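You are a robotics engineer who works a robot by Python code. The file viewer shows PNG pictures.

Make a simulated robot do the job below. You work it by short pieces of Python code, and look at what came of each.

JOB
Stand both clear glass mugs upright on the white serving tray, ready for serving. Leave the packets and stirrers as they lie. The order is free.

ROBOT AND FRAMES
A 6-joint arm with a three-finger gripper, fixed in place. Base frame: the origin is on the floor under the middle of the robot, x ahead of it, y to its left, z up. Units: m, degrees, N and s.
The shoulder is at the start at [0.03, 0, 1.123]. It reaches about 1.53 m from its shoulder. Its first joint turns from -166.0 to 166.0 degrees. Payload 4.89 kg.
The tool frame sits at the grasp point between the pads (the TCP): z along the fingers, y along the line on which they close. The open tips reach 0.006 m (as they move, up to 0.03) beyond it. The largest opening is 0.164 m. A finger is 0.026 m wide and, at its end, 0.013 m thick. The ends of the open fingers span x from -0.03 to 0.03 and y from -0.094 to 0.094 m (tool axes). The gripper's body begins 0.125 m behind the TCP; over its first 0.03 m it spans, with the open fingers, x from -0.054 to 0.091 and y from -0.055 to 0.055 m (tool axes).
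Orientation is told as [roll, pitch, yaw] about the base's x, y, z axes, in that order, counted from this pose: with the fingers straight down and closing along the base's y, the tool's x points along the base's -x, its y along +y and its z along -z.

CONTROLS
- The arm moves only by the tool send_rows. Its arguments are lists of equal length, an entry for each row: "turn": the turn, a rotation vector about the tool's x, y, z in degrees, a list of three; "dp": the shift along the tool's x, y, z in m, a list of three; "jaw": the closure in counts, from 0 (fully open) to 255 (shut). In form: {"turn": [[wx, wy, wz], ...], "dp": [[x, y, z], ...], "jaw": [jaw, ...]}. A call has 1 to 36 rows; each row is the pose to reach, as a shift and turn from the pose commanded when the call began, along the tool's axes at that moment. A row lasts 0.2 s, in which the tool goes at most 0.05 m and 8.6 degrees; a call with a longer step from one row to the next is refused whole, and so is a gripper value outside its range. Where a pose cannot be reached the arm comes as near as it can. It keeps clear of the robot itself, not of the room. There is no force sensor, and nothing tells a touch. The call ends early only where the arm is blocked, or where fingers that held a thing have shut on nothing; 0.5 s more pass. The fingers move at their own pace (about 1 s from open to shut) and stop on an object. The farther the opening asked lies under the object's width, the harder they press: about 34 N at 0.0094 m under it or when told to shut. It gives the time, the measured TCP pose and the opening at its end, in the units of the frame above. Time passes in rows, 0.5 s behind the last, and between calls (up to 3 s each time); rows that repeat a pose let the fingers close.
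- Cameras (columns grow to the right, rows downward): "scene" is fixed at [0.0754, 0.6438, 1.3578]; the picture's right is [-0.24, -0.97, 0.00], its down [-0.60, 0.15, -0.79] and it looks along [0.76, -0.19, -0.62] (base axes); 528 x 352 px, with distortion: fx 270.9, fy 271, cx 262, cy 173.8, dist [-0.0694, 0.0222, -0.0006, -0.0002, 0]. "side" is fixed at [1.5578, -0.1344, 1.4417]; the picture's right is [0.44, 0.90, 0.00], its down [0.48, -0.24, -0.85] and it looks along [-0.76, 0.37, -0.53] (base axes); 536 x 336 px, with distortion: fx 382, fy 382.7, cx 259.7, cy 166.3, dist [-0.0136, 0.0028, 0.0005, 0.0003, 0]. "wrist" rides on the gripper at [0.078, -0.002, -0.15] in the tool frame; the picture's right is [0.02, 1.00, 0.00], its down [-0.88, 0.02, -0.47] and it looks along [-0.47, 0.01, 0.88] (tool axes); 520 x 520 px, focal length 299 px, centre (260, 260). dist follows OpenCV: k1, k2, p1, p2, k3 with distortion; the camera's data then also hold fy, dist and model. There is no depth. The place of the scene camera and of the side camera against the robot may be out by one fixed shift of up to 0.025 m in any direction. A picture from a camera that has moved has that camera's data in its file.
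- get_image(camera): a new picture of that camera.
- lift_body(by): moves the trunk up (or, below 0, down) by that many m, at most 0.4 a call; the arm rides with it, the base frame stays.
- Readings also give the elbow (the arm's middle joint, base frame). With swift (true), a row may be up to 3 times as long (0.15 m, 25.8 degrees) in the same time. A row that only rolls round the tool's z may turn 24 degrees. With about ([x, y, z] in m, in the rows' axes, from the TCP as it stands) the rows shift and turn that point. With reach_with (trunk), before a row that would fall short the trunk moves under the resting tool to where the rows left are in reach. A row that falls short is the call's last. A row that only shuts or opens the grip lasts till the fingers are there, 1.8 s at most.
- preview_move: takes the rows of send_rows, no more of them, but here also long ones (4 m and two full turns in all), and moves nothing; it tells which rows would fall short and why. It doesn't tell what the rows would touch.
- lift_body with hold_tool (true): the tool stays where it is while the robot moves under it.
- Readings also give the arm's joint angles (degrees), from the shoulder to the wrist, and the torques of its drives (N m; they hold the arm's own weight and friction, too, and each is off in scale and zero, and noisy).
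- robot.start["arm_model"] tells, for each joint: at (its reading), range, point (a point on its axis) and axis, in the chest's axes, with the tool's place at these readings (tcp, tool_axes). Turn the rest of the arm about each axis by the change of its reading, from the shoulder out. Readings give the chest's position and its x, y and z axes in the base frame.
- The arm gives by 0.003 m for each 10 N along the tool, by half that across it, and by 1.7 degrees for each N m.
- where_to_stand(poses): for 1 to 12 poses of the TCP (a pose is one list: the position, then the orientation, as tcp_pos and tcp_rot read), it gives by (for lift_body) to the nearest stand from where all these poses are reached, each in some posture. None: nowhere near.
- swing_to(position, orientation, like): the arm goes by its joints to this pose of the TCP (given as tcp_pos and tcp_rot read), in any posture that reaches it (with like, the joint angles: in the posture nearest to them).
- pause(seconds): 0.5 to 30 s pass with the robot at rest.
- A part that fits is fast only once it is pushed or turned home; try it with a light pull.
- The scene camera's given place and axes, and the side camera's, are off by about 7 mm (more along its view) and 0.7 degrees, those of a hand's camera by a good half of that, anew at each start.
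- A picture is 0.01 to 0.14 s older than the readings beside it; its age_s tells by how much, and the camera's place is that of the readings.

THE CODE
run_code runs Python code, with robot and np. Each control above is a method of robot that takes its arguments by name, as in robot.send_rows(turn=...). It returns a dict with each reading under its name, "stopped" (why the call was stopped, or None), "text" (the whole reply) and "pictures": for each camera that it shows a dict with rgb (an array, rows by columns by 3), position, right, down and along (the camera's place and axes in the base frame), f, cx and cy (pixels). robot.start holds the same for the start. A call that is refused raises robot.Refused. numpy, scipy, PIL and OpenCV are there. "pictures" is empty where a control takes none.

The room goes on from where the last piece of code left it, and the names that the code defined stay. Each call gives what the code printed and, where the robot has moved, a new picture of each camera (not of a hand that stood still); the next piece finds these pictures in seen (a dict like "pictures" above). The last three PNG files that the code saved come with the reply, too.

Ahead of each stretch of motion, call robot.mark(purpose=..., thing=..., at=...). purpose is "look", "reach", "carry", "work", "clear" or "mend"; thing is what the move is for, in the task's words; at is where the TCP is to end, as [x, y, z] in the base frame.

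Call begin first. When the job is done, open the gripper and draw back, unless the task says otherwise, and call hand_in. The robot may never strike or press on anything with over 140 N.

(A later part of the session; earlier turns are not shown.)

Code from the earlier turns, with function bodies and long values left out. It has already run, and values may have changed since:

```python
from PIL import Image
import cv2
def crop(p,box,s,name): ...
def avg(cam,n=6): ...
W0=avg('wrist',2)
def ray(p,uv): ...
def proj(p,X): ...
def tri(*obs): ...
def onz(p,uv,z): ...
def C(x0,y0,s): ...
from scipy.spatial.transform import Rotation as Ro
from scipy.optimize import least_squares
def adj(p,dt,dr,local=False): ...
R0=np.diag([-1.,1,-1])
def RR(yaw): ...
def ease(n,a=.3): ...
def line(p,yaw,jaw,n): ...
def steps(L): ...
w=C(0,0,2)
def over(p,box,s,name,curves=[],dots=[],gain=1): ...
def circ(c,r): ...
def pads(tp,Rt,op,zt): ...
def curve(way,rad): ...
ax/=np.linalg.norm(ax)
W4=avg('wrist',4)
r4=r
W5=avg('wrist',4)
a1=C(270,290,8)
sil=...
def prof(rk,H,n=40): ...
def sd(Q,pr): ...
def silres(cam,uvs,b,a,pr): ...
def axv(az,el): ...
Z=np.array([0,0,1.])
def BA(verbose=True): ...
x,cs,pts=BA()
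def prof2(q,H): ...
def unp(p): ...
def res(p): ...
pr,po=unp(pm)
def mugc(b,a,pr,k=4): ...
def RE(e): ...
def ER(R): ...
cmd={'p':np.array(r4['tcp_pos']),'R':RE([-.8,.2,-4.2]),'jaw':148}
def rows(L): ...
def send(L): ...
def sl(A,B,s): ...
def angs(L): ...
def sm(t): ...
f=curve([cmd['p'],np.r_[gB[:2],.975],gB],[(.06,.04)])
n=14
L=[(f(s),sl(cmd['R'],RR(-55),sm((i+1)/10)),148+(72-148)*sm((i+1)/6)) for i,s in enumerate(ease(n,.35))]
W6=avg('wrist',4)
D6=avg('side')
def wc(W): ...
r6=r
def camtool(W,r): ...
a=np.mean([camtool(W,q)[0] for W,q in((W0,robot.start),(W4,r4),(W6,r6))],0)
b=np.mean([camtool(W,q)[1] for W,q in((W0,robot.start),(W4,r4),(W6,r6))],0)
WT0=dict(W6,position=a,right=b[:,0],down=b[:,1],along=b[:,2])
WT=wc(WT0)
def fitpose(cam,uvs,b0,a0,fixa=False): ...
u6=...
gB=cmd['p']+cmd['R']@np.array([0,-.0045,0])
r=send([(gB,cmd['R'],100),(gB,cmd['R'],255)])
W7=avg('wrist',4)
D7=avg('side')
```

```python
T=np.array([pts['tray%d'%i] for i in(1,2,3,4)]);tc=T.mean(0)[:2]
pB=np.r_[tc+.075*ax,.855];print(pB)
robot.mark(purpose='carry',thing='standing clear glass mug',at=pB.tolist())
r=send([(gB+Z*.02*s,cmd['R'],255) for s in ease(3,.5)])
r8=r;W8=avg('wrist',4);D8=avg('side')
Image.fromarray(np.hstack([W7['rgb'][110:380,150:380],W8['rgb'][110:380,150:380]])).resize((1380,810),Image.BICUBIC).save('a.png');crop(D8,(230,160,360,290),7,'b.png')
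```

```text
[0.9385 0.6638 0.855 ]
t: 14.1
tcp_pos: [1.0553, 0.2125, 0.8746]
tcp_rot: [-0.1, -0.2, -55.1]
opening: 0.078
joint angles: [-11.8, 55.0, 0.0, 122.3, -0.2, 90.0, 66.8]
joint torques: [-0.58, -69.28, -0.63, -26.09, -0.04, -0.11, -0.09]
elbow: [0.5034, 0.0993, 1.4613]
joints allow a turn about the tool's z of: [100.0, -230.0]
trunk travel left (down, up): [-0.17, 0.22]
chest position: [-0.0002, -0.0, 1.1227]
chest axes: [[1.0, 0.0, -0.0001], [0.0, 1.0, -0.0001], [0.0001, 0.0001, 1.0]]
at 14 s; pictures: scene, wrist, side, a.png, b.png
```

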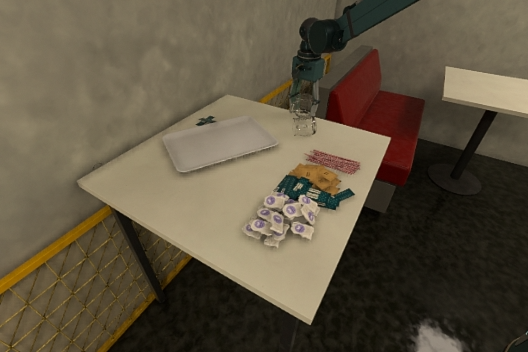

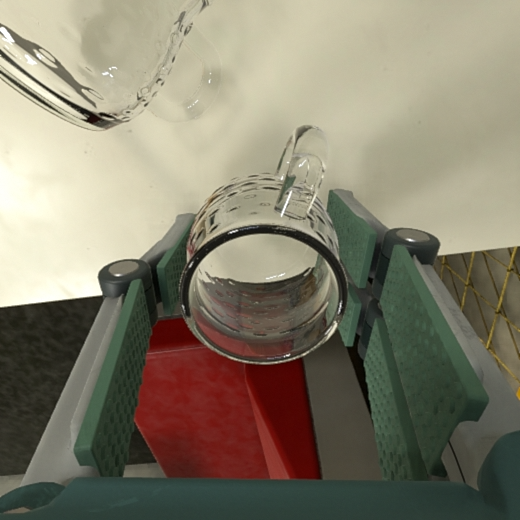

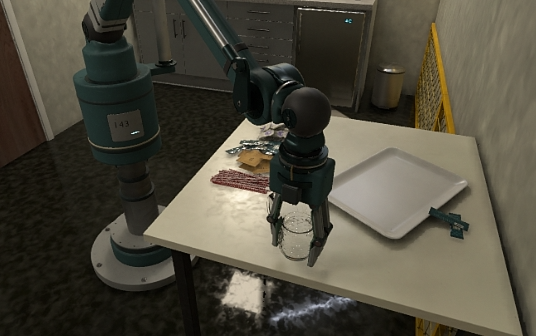

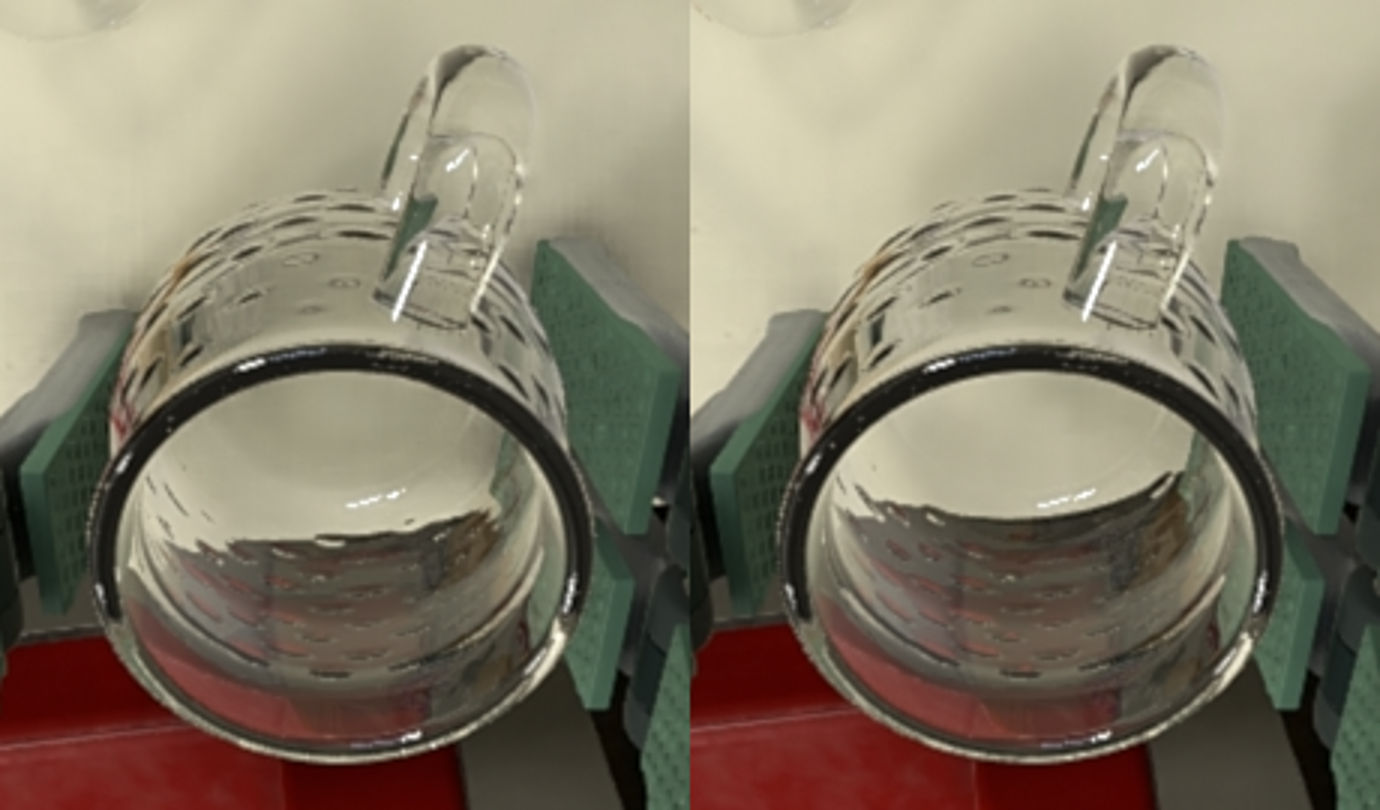

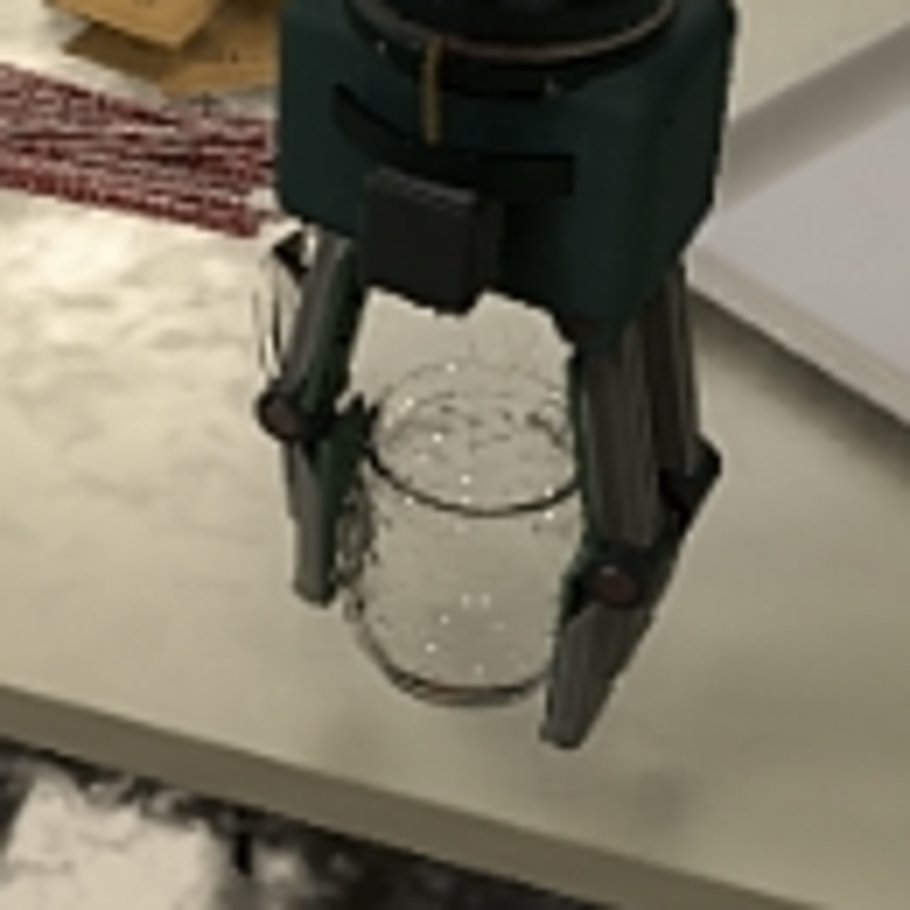

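```python
pB=np.r_[tc+.068*ax,.857]
f=curve([cmd['p'],[1.056,.235,.905],[1.05,.42,.905],np.r_[pB[:2],.905],np.r_[pB[:2],.877]],[(.03,.06),(.1,.12),(.08,.027)])
L=[(f(s),cmd['R'],255) for s in ease(19,.35)];print(steps(L))
robot.mark(purpose='carry',thing='standing clear glass mug',at=pB.tolist())
r=send(L)
r9=r;W9=avg('wrist',4);D9=avg('side');S9=avg('scene')
crop(W9,(0,0,520,520),2,'a.png');crop(D9,(300,110,490,260),6,'b.png');crop(S9,(150,80,290,190),8,'c.png')
```

```text
[0.0041 0.012  0.0191 0.0253 0.0301 0.0332 0.0345 0.0346 0.0346 0.0346
 0.0346 0.0346 0.0345 0.0332 0.0301 0.0253 0.019  0.0117 0.004 ]
t: 18.4
tcp_pos: [0.9386, 0.6594, 0.8763]
tcp_rot: [-0.1, -0.2, -55.1]
opening: 0.078
joint angles: [-36.0, 62.2, 0.0, 114.4, -0.2, 90.1, 91.0]
joint torques: [-1.32, -74.55, 1.04, -27.49, 0.0, -0.4, -0.3]
elbow: [0.454, 0.308, 1.3995]
joints allow a turn about the tool's z of: [80.0, -260.0]
trunk travel left (down, up): [-0.17, 0.22]
chest position: [-0.0003, -0.0, 1.1227]
chest axes: [[1.0, 0.0001, 0.0], [-0.0001, 1.0, 0.0], [0.0, 0.0, 1.0]]
at 18 s; pictures: scene, wrist, side, a.png, b.png, c.png
```

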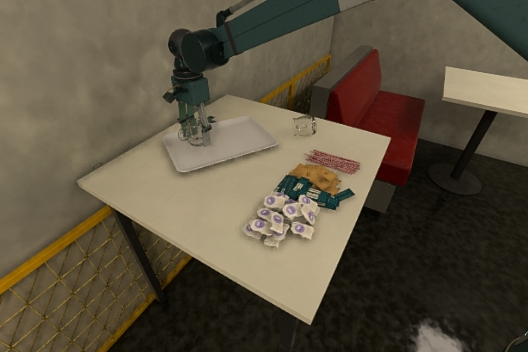

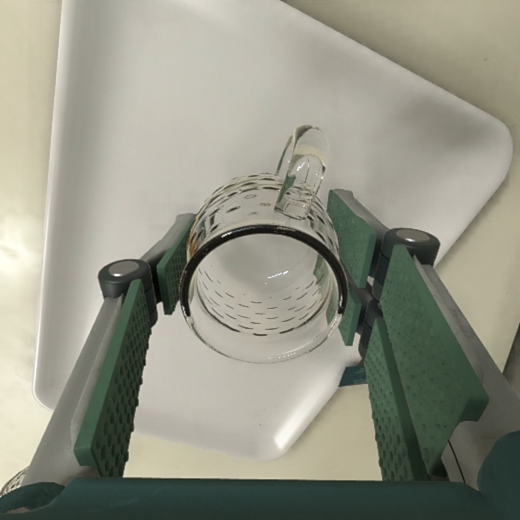

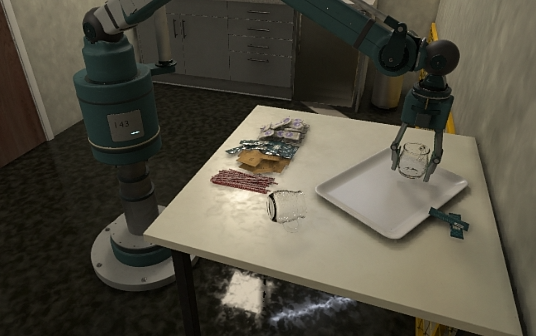

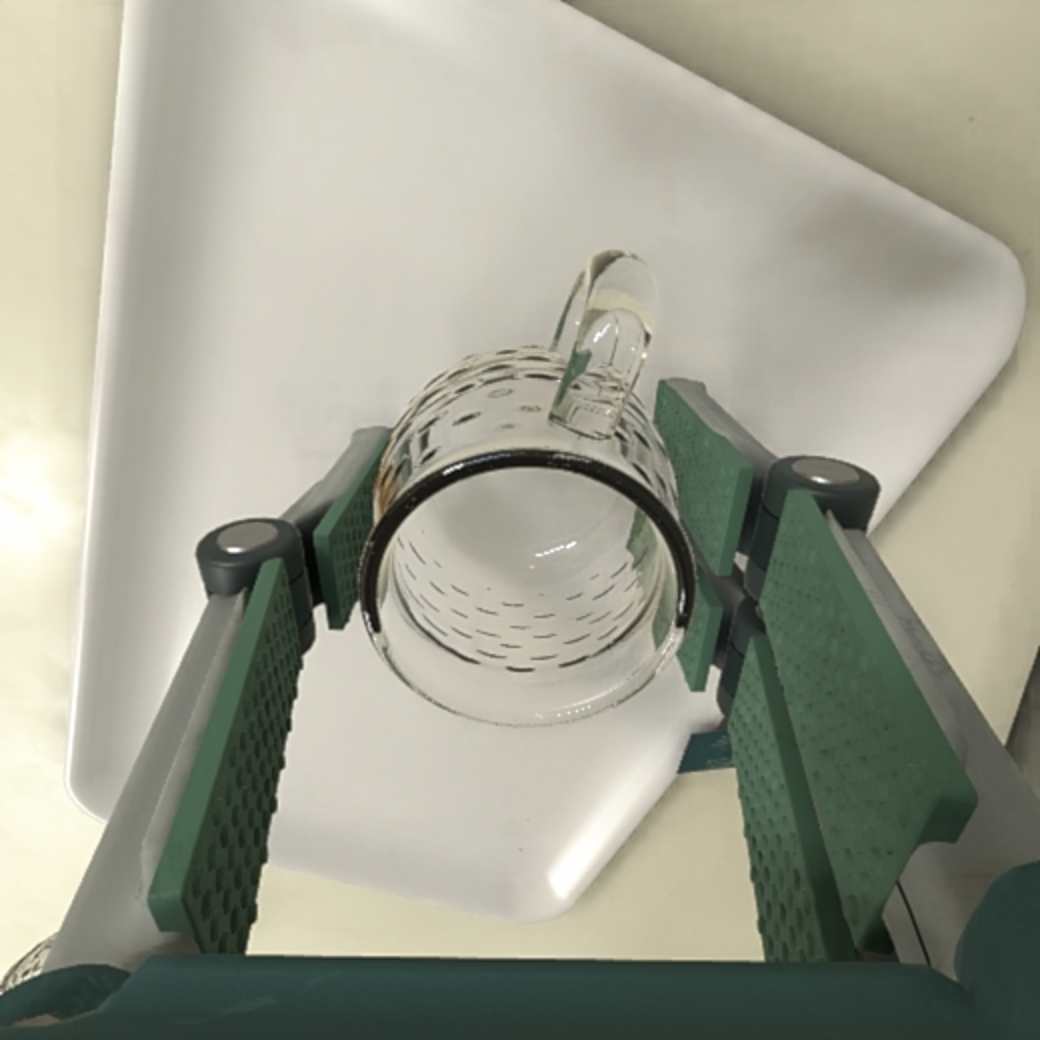

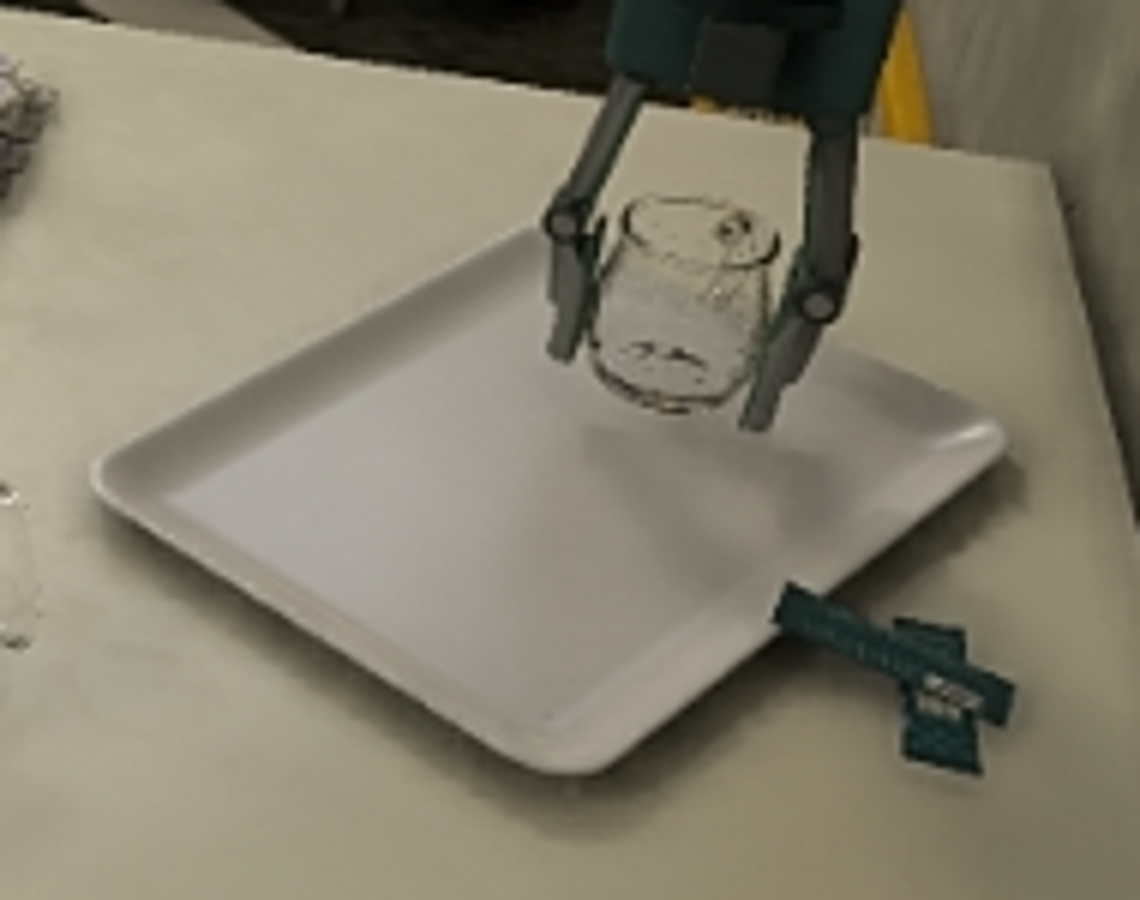

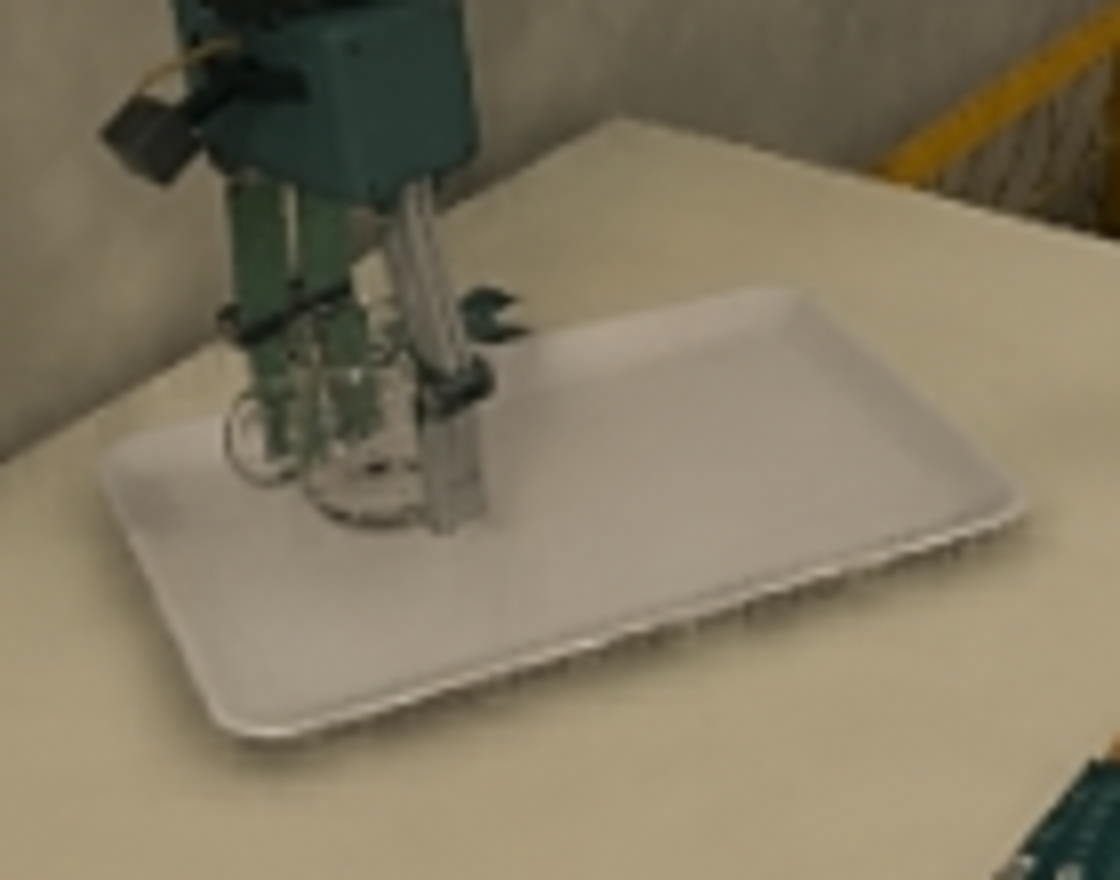

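```python
d9=C(300,110,6)
print(tri((wc(W9),w(521,849)),(cs['D'],d9(548,716))))
for k,a,b in(('t3',w(1020,275),d9(1008,440)),('t4',w(548,920),d9(570,777)),('t1',w(72,795),d9(90,480))):print(k,tri((wc(W9),a),(cs['D'],b)))
print('rim',proj(cs['D'],np.array(r9['tcp_pos'])+Z*(.8992-.853)),d9(701,233))
print('rim',proj(cs['S'],np.array(r9['tcp_pos'])+Z*(.8992-.853)))
def enh(p,box,s,name):
    a=p['rgb'][box[1]:box[3],box[0]:box[2]].astype(float).mean(2);a=a-cv2.GaussianBlur(a,(0,0),6)
    Image.fromarray(np.clip(128+a*8,0,255).astype(np.uint8)).resize(((box[2]-box[0])*s,(box[3]-box[1])*s),Image.BICUBIC).save(name)
enh(W9,(0,0,520,520),2,'a.png');enh(S9,(280,105,330,145),20,'b.png');enh(D9,(255,180,325,240),14,'c.png')
```

```text
(array([1.0832, 0.4654, 0.8219]), [np.float64(0.003382330429963048), np.float64(0.003382330429962956)])
t3 (array([1.0352, 0.7971, 0.8218]), [np.float64(0.000969453976506925), np.float64(0.0009694539765067633)])
t4 (array([1.1232, 0.4367, 0.8348]), [np.float64(0.003425283388609537), np.float64(0.0034252833886100247)])
t1 (array([0.8705, 0.3841, 0.8292]), [np.float64(0.005176592159600245), np.float64(0.005176592159600196)])
rim [[413.8756 147.7271]] (416.4166666666667, 148.41666666666666)
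rim [[197.0041 121.2319]]
at 18 s; pictures: a.png, b.png, c.png
```

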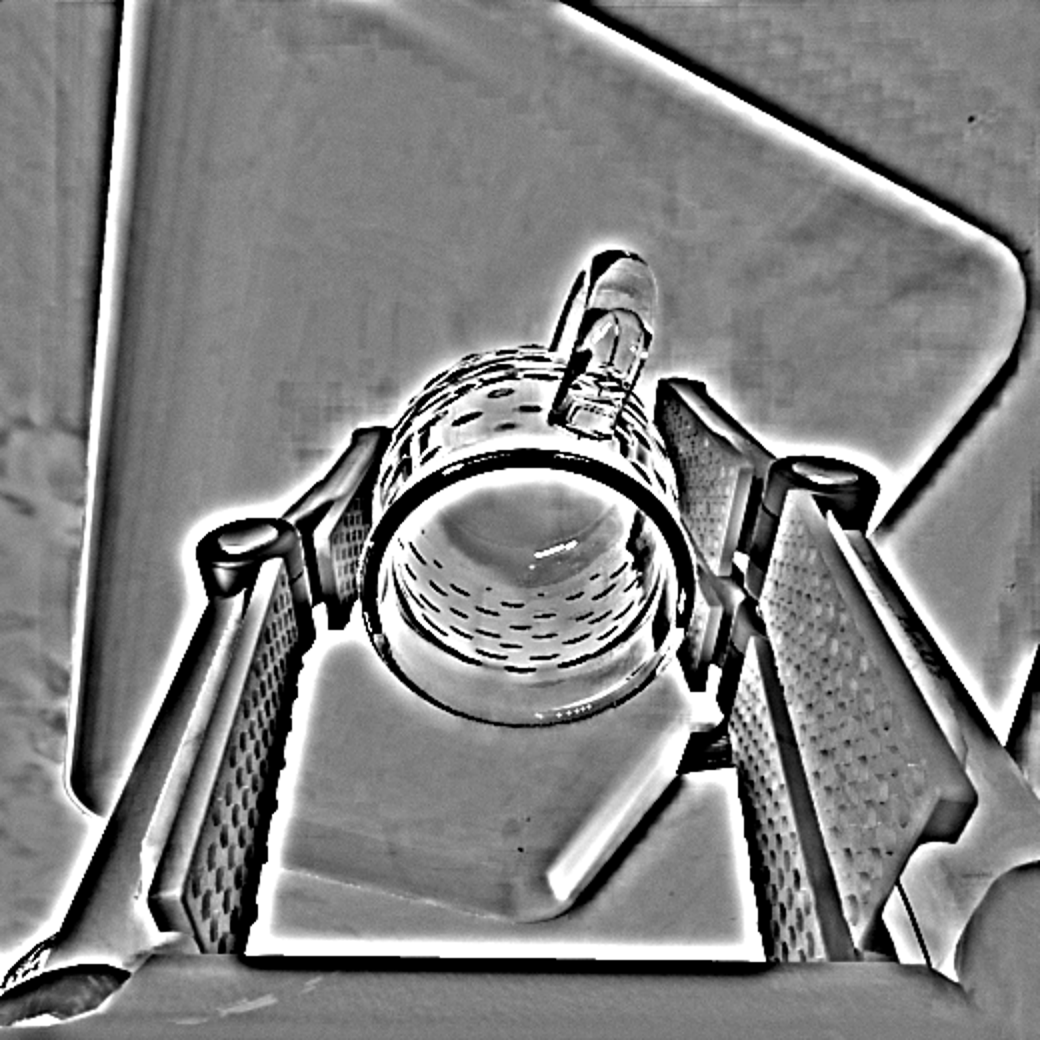

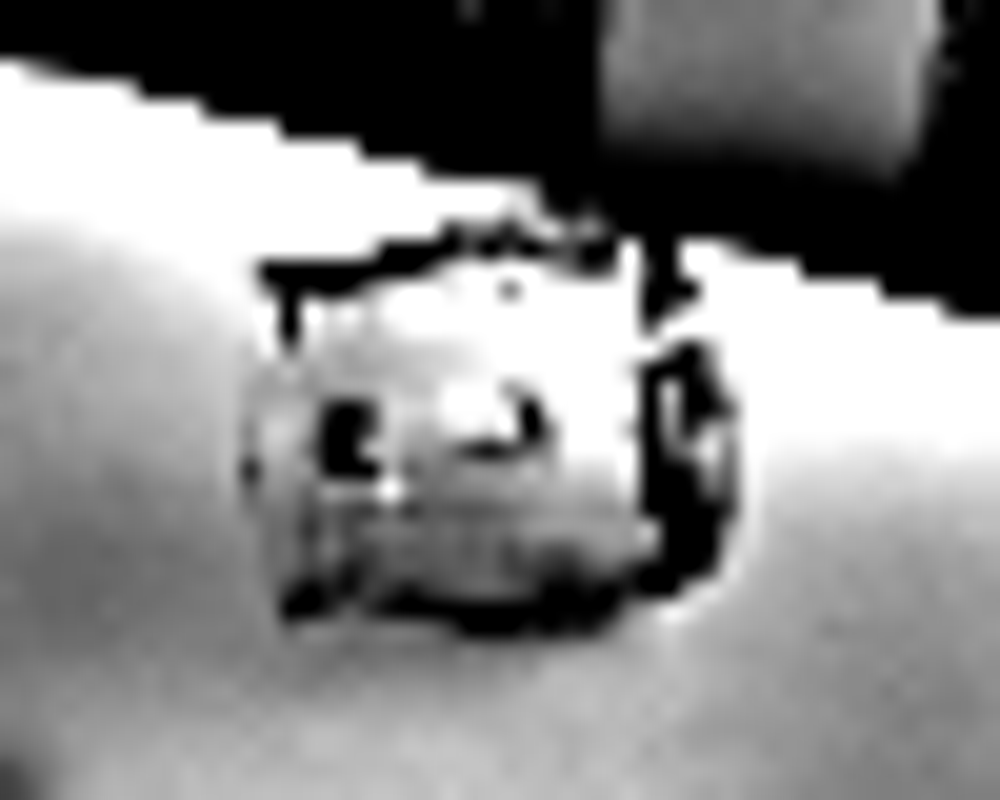

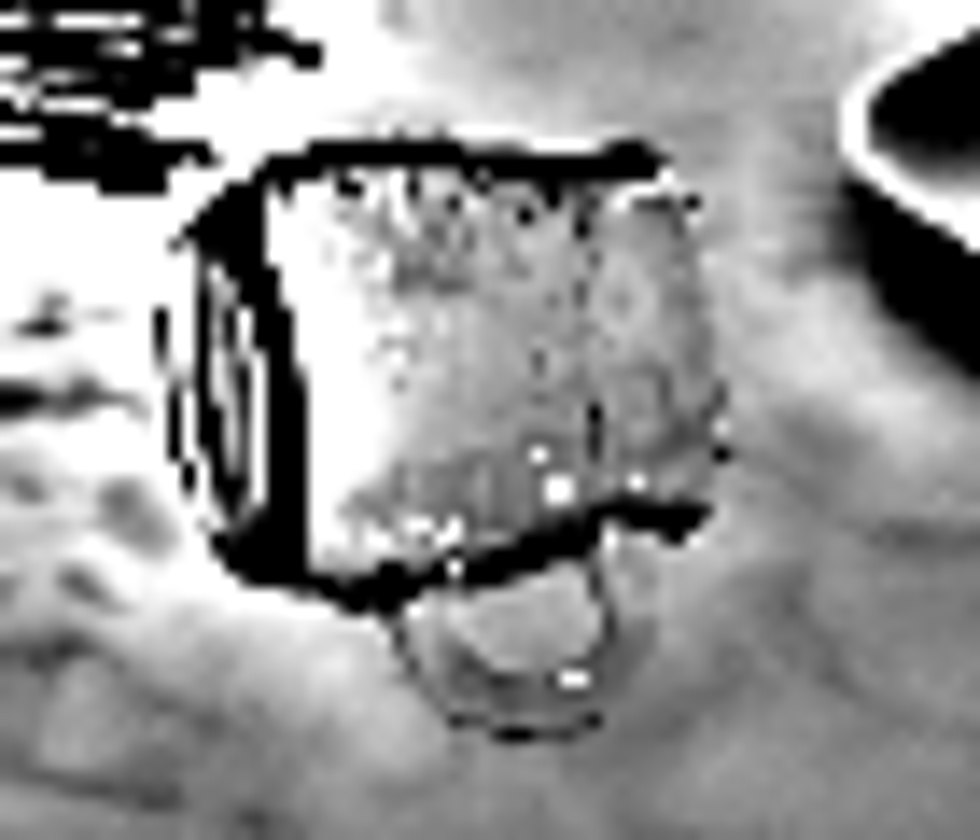

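```python
pB[2]=.855
p0=cmd['p'].copy()
robot.mark(purpose='carry',thing='standing clear glass mug',at=pB.tolist())
r=send([(p0+(pB-p0)*s,cmd['R'],255) for s in(.2,.55,.85,1)])
r10=r;W10=avg('wrist',4);D10=avg('side')
Image.fromarray(np.hstack([W9['rgb'][110:380,150:380],W10['rgb'][110:380,150:380]])).resize((1380,810),Image.BICUBIC).save('a.png');crop(D10,(360,120,460,210),10,'b.png')
print(W9['position'],W10['position'],W7['position'],W8['position'])
```

```text
t: 19.6
tcp_pos: [0.9384, 0.6574, 0.8548]
tcp_rot: [-0.1, -0.2, -55.1]
opening: 0.078
joint angles: [-35.9, 63.3, 0.0, 115.7, -0.2, 90.1, 91.0]
joint torques: [-1.6, -74.05, -1.37, -28.02, 0.04, -0.09, -0.24]
elbow: [0.4572, 0.3103, 1.3887]
joints allow a turn about the tool's z of: [80.0, -260.0]
trunk travel left (down, up): [-0.17, 0.22]
chest position: [-0.0002, -0.0, 1.1227]
chest axes: [[1.0, 0.0, -0.0001], [0.0, 1.0, 0.0], [0.0001, 0.0, 1.0]]
[0.8929 0.7226 1.0252] [0.893  0.7216 1.004 ] [1.0097 0.2774 1.0007] [1.01   0.2775 1.0221]
at 20 s; pictures: scene, wrist, side, a.png, b.png
```

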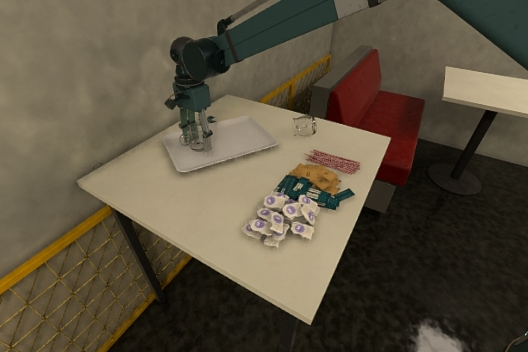

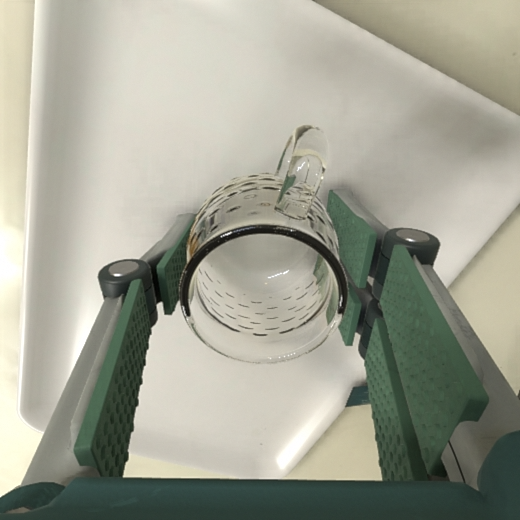

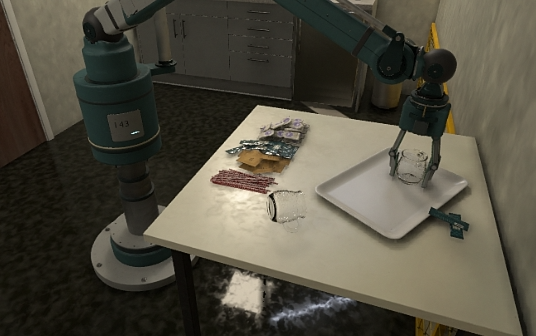

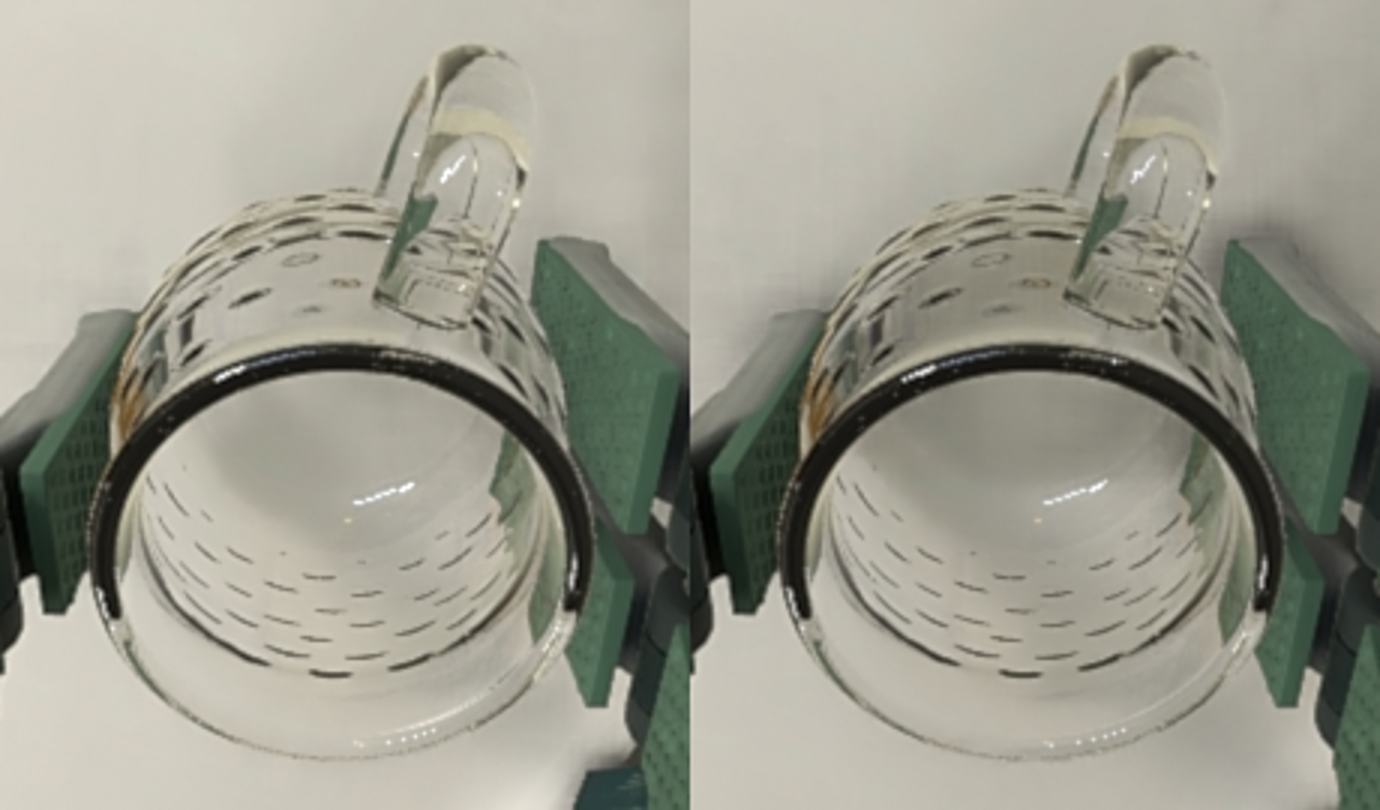

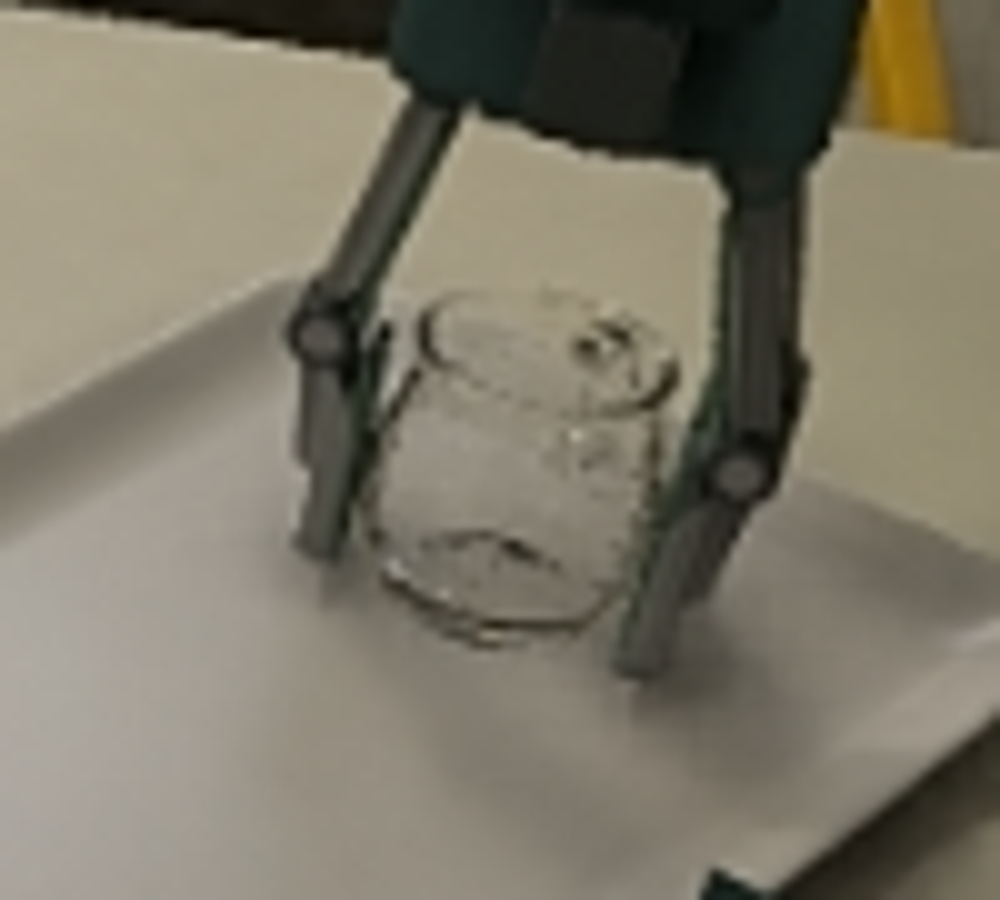

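```python
robot.mark(purpose='clear',thing='clear glass mug on the tray',at=(pB+Z*.11).tolist())
r=send([(cmd['p'],cmd['R'],75)])
r11=r;W11=avg('wrist',4);D11=avg('side')
Image.fromarray(np.hstack([W10['rgb'][110:380,150:380],W11['rgb'][110:380,150:380]])).resize((1380,810),Image.BICUBIC).save('a.png')
crop(W8,(0,0,240,150),5,'b.png');enh(W7,(0,0,240,150),5,'c.png')
```

```text
t: 20.5
tcp_pos: [0.9384, 0.6574, 0.8548]
tcp_rot: [-0.1, -0.2, -55.1]
opening: 0.1162
joint angles: [-35.9, 63.3, 0.0, 115.7, -0.2, 90.1, 91.0]
joint torques: [-0.35, -74.1, -0.57, -27.19, -0.05, -0.01, -0.19]
elbow: [0.4572, 0.3103, 1.3887]
joints allow a turn about the tool's z of: [80.0, -260.0]
trunk travel left (down, up): [-0.17, 0.22]
chest position: [-0.0003, -0.0, 1.1227]
chest axes: [[1.0, 0.0, 0.0], [0.0, 1.0, 0.0], [0.0, 0.0, 1.0]]
at 21 s; pictures: scene, wrist, side, a.png, b.png, c.png
```

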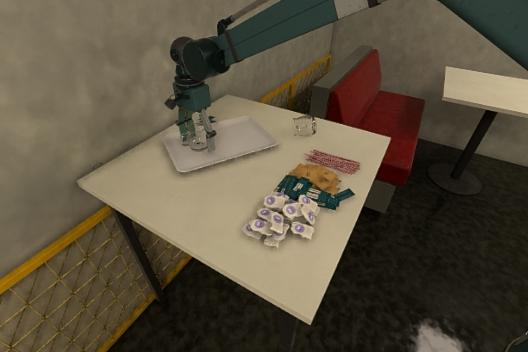

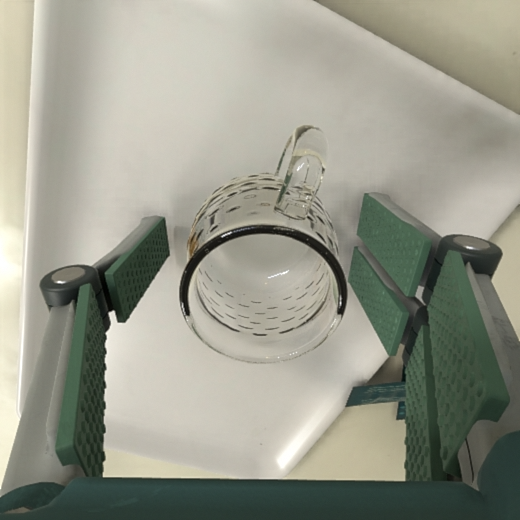

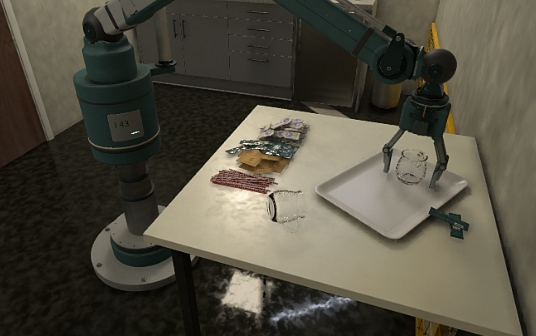

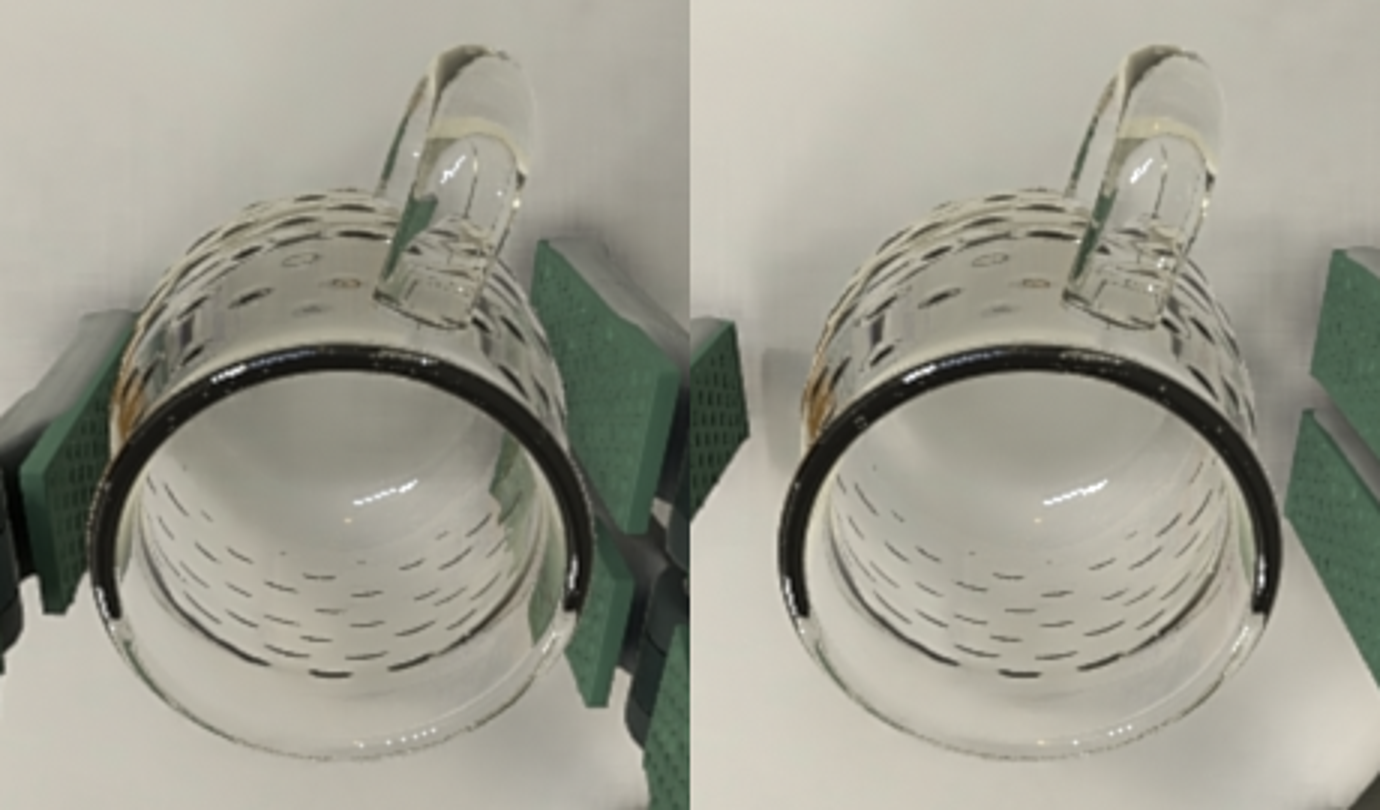

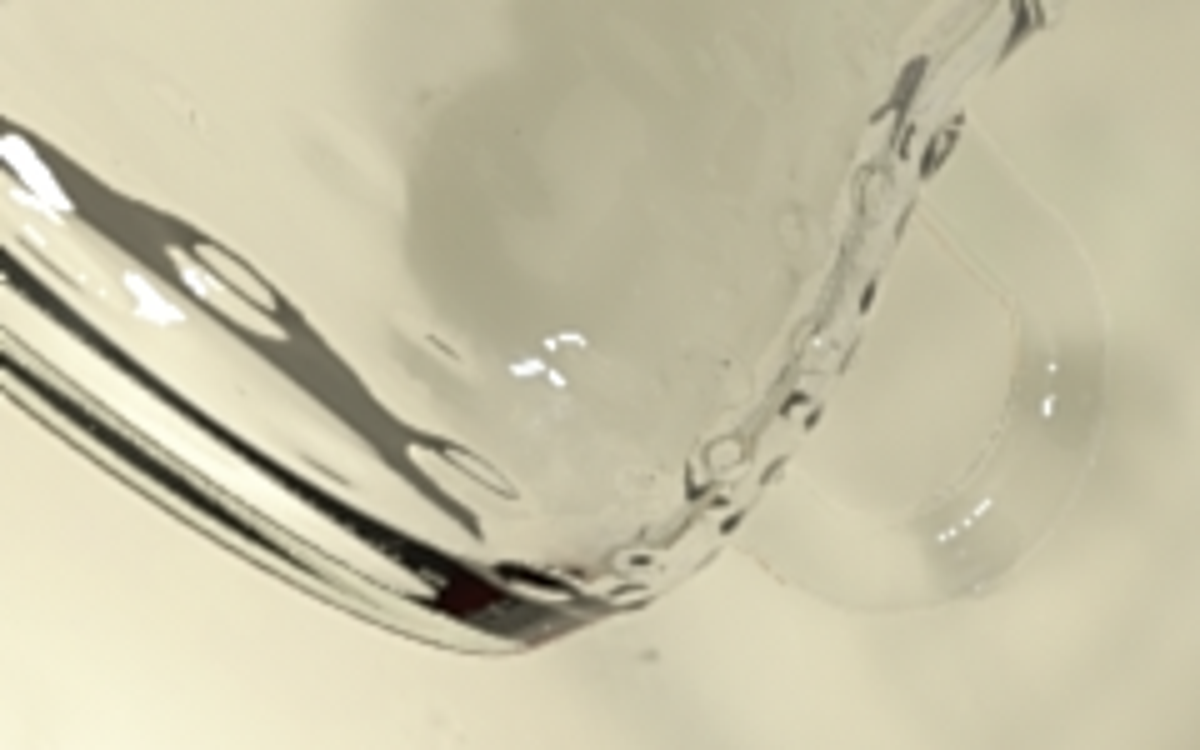

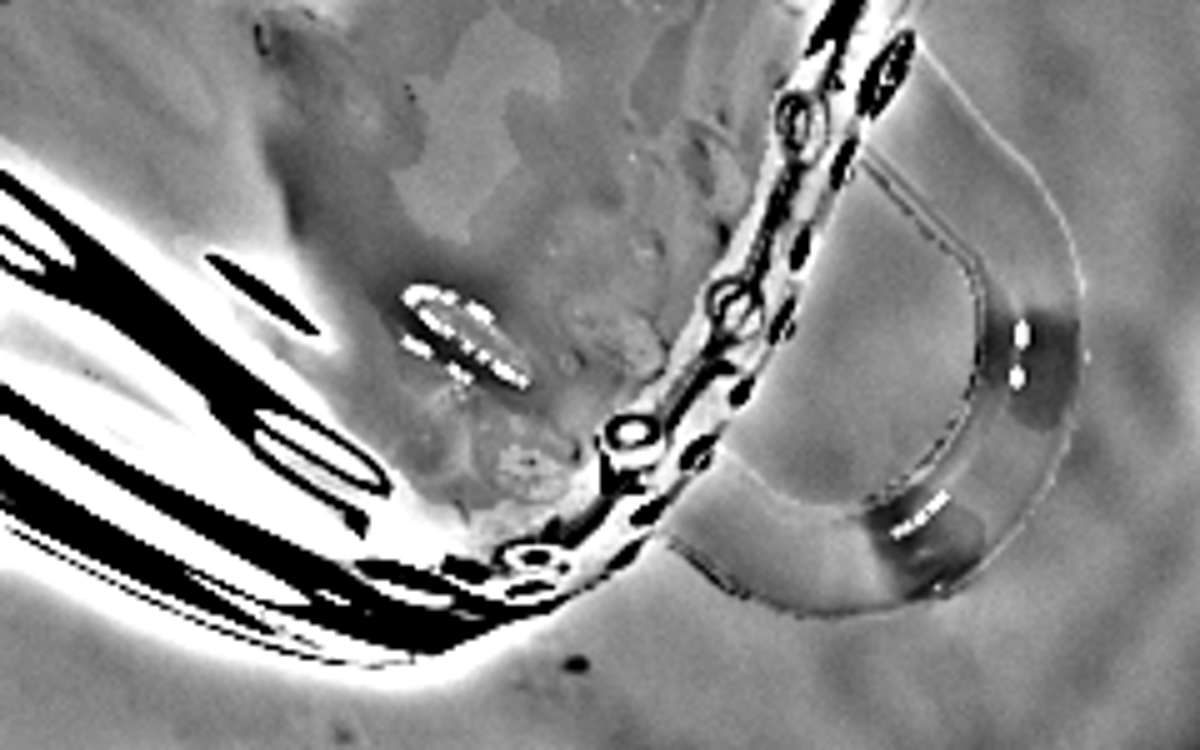

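```python
def onplane(cam,uv,b,a,e):
    o,v=ray(cam,uv);n=np.cross(a,e);X=o+v*((b-o)@n)/(v@n)-b;return np.array([X@e,X@a])
eB=np.array([np.cos(np.radians(107.5)),np.sin(np.radians(107.5)),0])
for nm,U in(('outer',[(610,270),(700,250),(790,275),(840,340),(860,430),(820,500),(740,535),(660,545)]),('inner',[(640,345),(720,325),(785,345),(795,400),(740,440),(650,460)])):
    print(nm,np.array([onplane(cs['W1'],a1(*q),*po['B'],eB) for q in U]).round(4).tolist())
e5=C(0,0,5);c9=C(255,180,14)
u8=[e5(*q) for q in[(0,388),(150,495),(300,590),(420,645),(490,655),(560,640),(650,603),(735,535),(790,465),(835,395),(878,300),(920,200),(965,115),(1005,65)]]
bL,aL=po['L'];print(silres(wc(W8),u8,bL,aL,pr))
sL=np.cross(aL,Z);sL/=np.linalg.norm(sL);uL=np.cross(sL,aL)
for ph in(25,30,35,40):
    e=np.cos(np.radians(ph))*sL-np.sin(np.radians(ph))*uL
    print(ph,np.array([onplane(wc(W8),e5(*q),bL,aL,e) for q in[(735,545),(870,612),(990,585),(1075,490),(1110,340),(1060,215),(970,120)]]).round(4).tolist(),onplane(cs['D'],c9(525,740),bL,aL,e))
```

```text
outer [[0.0421, 0.0221], [0.0555, 0.0228], [0.066, 0.0325], [0.0683, 0.0472], [0.0654, 0.0637], [0.0568, 0.0735], [0.0455, 0.076], [0.0353, 0.0745]]
inner [[0.0422, 0.0386], [0.0539, 0.0387], [0.0611, 0.0455], [0.0592, 0.0558], [0.0502, 0.0604], [0.0379, 0.06]]
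[-0.0006 -0.0009 -0.0006 -0.0003  0.0004  0.0004  0.0001 -0.0004 -0.0007
 -0.0007 -0.0008 -0.0008 -0.0008 -0.0005]
25 [[0.0417, 0.0242], [0.0565, 0.0287], [0.0644, 0.0405], [0.0643, 0.0549], [0.0566, 0.0682], [0.0451, 0.072], [0.0338, 0.0708]] [0.0723 0.04  ]
30 [[0.0428, 0.0235], [0.0584, 0.0279], [0.0668, 0.04], [0.0667, 0.0548], [0.0585, 0.0685], [0.0463, 0.0723], [0.0346, 0.071]] [0.0702 0.0423]
35 [[0.0442, 0.0227], [0.0609, 0.027], [0.0699, 0.0394], [0.0699, 0.0547], [0.061, 0.0688], [0.048, 0.0726], [0.0356, 0.0712]] [0.0687 0.0444]
40 [[0.0462, 0.022], [0.0641, 0.0261], [0.0739, 0.0387], [0.0739, 0.0546], [0.0642, 0.0691], [0.0502, 0.073], [0.037, 0.0714]] [0.0677 0.0465]
at 21 s; pictures: none, as the robot has not moved
```

```python
ZT=.8155;HB=.0315
hc=np.array([(0.036,0.029),(0.05,0.029),(0.058,0.034),(0.062,0.043),(0.062,0.055),(0.056,0.064),(0.046,0.067),(0.033,0.066)])
hc=np.array([np.interp(np.linspace(0,7,50),np.arange(8),hc[:,k]) for k in(0,1)]).T
def handle(b,a,e):return b+hc[:,:1]*e+hc[:,1:]*a
def ztip(op):return np.interp(op,[.05,.078,.1,.117,.134,.164],[.03,.028,.0245,.021,.0165,.006])
def fingers(op):
    zt=ztip(op);P=[]
    for a,b,s in((-.013,.013,-1),(-.03,-.004,1),(.004,.03,1)):
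        for xx in np.linspace(a,b,5):
            for dz,th in((0,.013),(.005,.013),(.01,.013),(.02,.014),(.03,.016),(.045,.02),(.07,.029)):
                P+=[[xx,s*op/2,zt-dz],[xx,s*(op/2+th),zt-dz]]
    return np.array(P)
def grip(b,a,cfg,th,rho,xc,d):
    s=np.cross(a,Z);s/=np.linalg.norm(s);u=np.cross(s,a)
    th,rho=np.radians([th,rho]);s2=np.cos(rho)*s+np.sin(rho)*u;u2=np.cross(s2,a)
    z=-(np.cos(th)*u2+np.sin(th)*a);y=s2*(1 if cfg=='Y' else -1);R=np.c_[np.cross(y,z),y,z]
    e=np.cos(th)*a-np.sin(th)*u2
    return b+a*HB-xc*e-(.028-d)*z,R
def j6(p,R):
    wv=p-.297*R[:,2];rad=np.r_[wv[0]-.03,wv[1],0];rad/=np.linalg.norm(rad);return np.degrees(np.arccos(R[:,2]@rad))
F78=fingers(.078);F100=fingers(.102)
def marg(b,a,p,R):
    s=np.cross(a,Z);s/=np.linalg.norm(s);u=np.cross(s,a);Hh=handle(b,a,np.cos(.56)*s-np.sin(.56)*u)
    A=p+F78@R.T;B=p+F100@R.T
    return min(A[:,2].min(),B[:,2].min())-ZT,np.linalg.norm(A[:,None]-Hh,axis=-1).min()-.0055,((A-b)@a).min(),j6(p,R)
import itertools
for cfg in'XY':
  for d in(.009,.012,.015):
    out=[]
    for th,rho,xc in itertools.product(range(30,76,5),range(-10,31,5),(-.006,-.003,0,.003,.006)):
        m=marg(bL,aL,*grip(bL,aL,cfg,th,rho,xc,d))
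        if m[3]<113.5:out.append((min(m[0],m[1]+.002,m[2]+.001),th,rho,xc,*m))
    out.sort(reverse=True);print(cfg,d);print(np.array(out[:4]))
```

```text
X 0.009
[[  0.0077  35.       0.      -0.006    0.0107   0.0058   0.0067 112.6827]
 [  0.0072  30.       0.      -0.006    0.0128   0.0065   0.0062 109.6397]
 [  0.0072  30.       5.      -0.006    0.0083   0.0097   0.0062 106.3708]
 [  0.0063  35.       5.      -0.006    0.0063   0.0086   0.0067 109.6145]]
X 0.012
[[  0.0057  30.       0.      -0.006    0.0103   0.004    0.0047 109.602 ]
 [  0.0057  30.       5.      -0.006    0.0059   0.0071   0.0047 106.3262]
 [  0.0051  35.       0.      -0.006    0.0084   0.0031   0.005  112.6361]
 [  0.0041  40.       5.      -0.003    0.0045   0.0052   0.0031 112.6795]]
X 0.015
[[  0.0037  30.       0.      -0.006    0.0078   0.0017   0.0032 109.5642]
 [  0.0034  30.       5.      -0.006    0.0034   0.0046   0.0032 106.2816]
 [  0.0024  35.       0.      -0.006    0.0061   0.0004   0.0032 112.5893]
 [  0.0022  40.       5.      -0.003    0.0024   0.0025   0.0012 112.6162]]
Y 0.009
[[  0.0083  40.      10.      -0.006    0.0122   0.0064   0.0073 110.0661]
 [  0.008   45.      10.      -0.006    0.0117   0.006    0.0082 113.351 ]
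 [  0.0077  40.      15.      -0.006    0.0077   0.0091   0.0073 107.471 ]
 [  0.0077  35.      15.      -0.006    0.0086   0.0086   0.0067 103.8949]]
Y 0.012
[[  0.0064  40.      10.      -0.006    0.0101   0.0055   0.0054 109.9953]
 [  0.0062  45.      10.      -0.006    0.0098   0.0042   0.006  113.2715]
 [  0.006   35.      15.      -0.006    0.0064   0.0083   0.005  103.8245]
 [  0.006   35.      10.      -0.006    0.0106   0.006    0.005  106.6208]]
Y 0.015
[[  0.0046  45.      10.      -0.006    0.0079   0.0026   0.0039 113.1918]
 [  0.0045  40.      10.      -0.006    0.008    0.0037   0.0035 109.9244]
 [  0.0042  35.      10.      -0.006    0.0083   0.005    0.0032 106.559 ]
 [  0.0042  30.      15.      -0.006    0.0049   0.0073   0.0032 100.1384]]
at 21 s; pictures: none, as the robot has not moved
```

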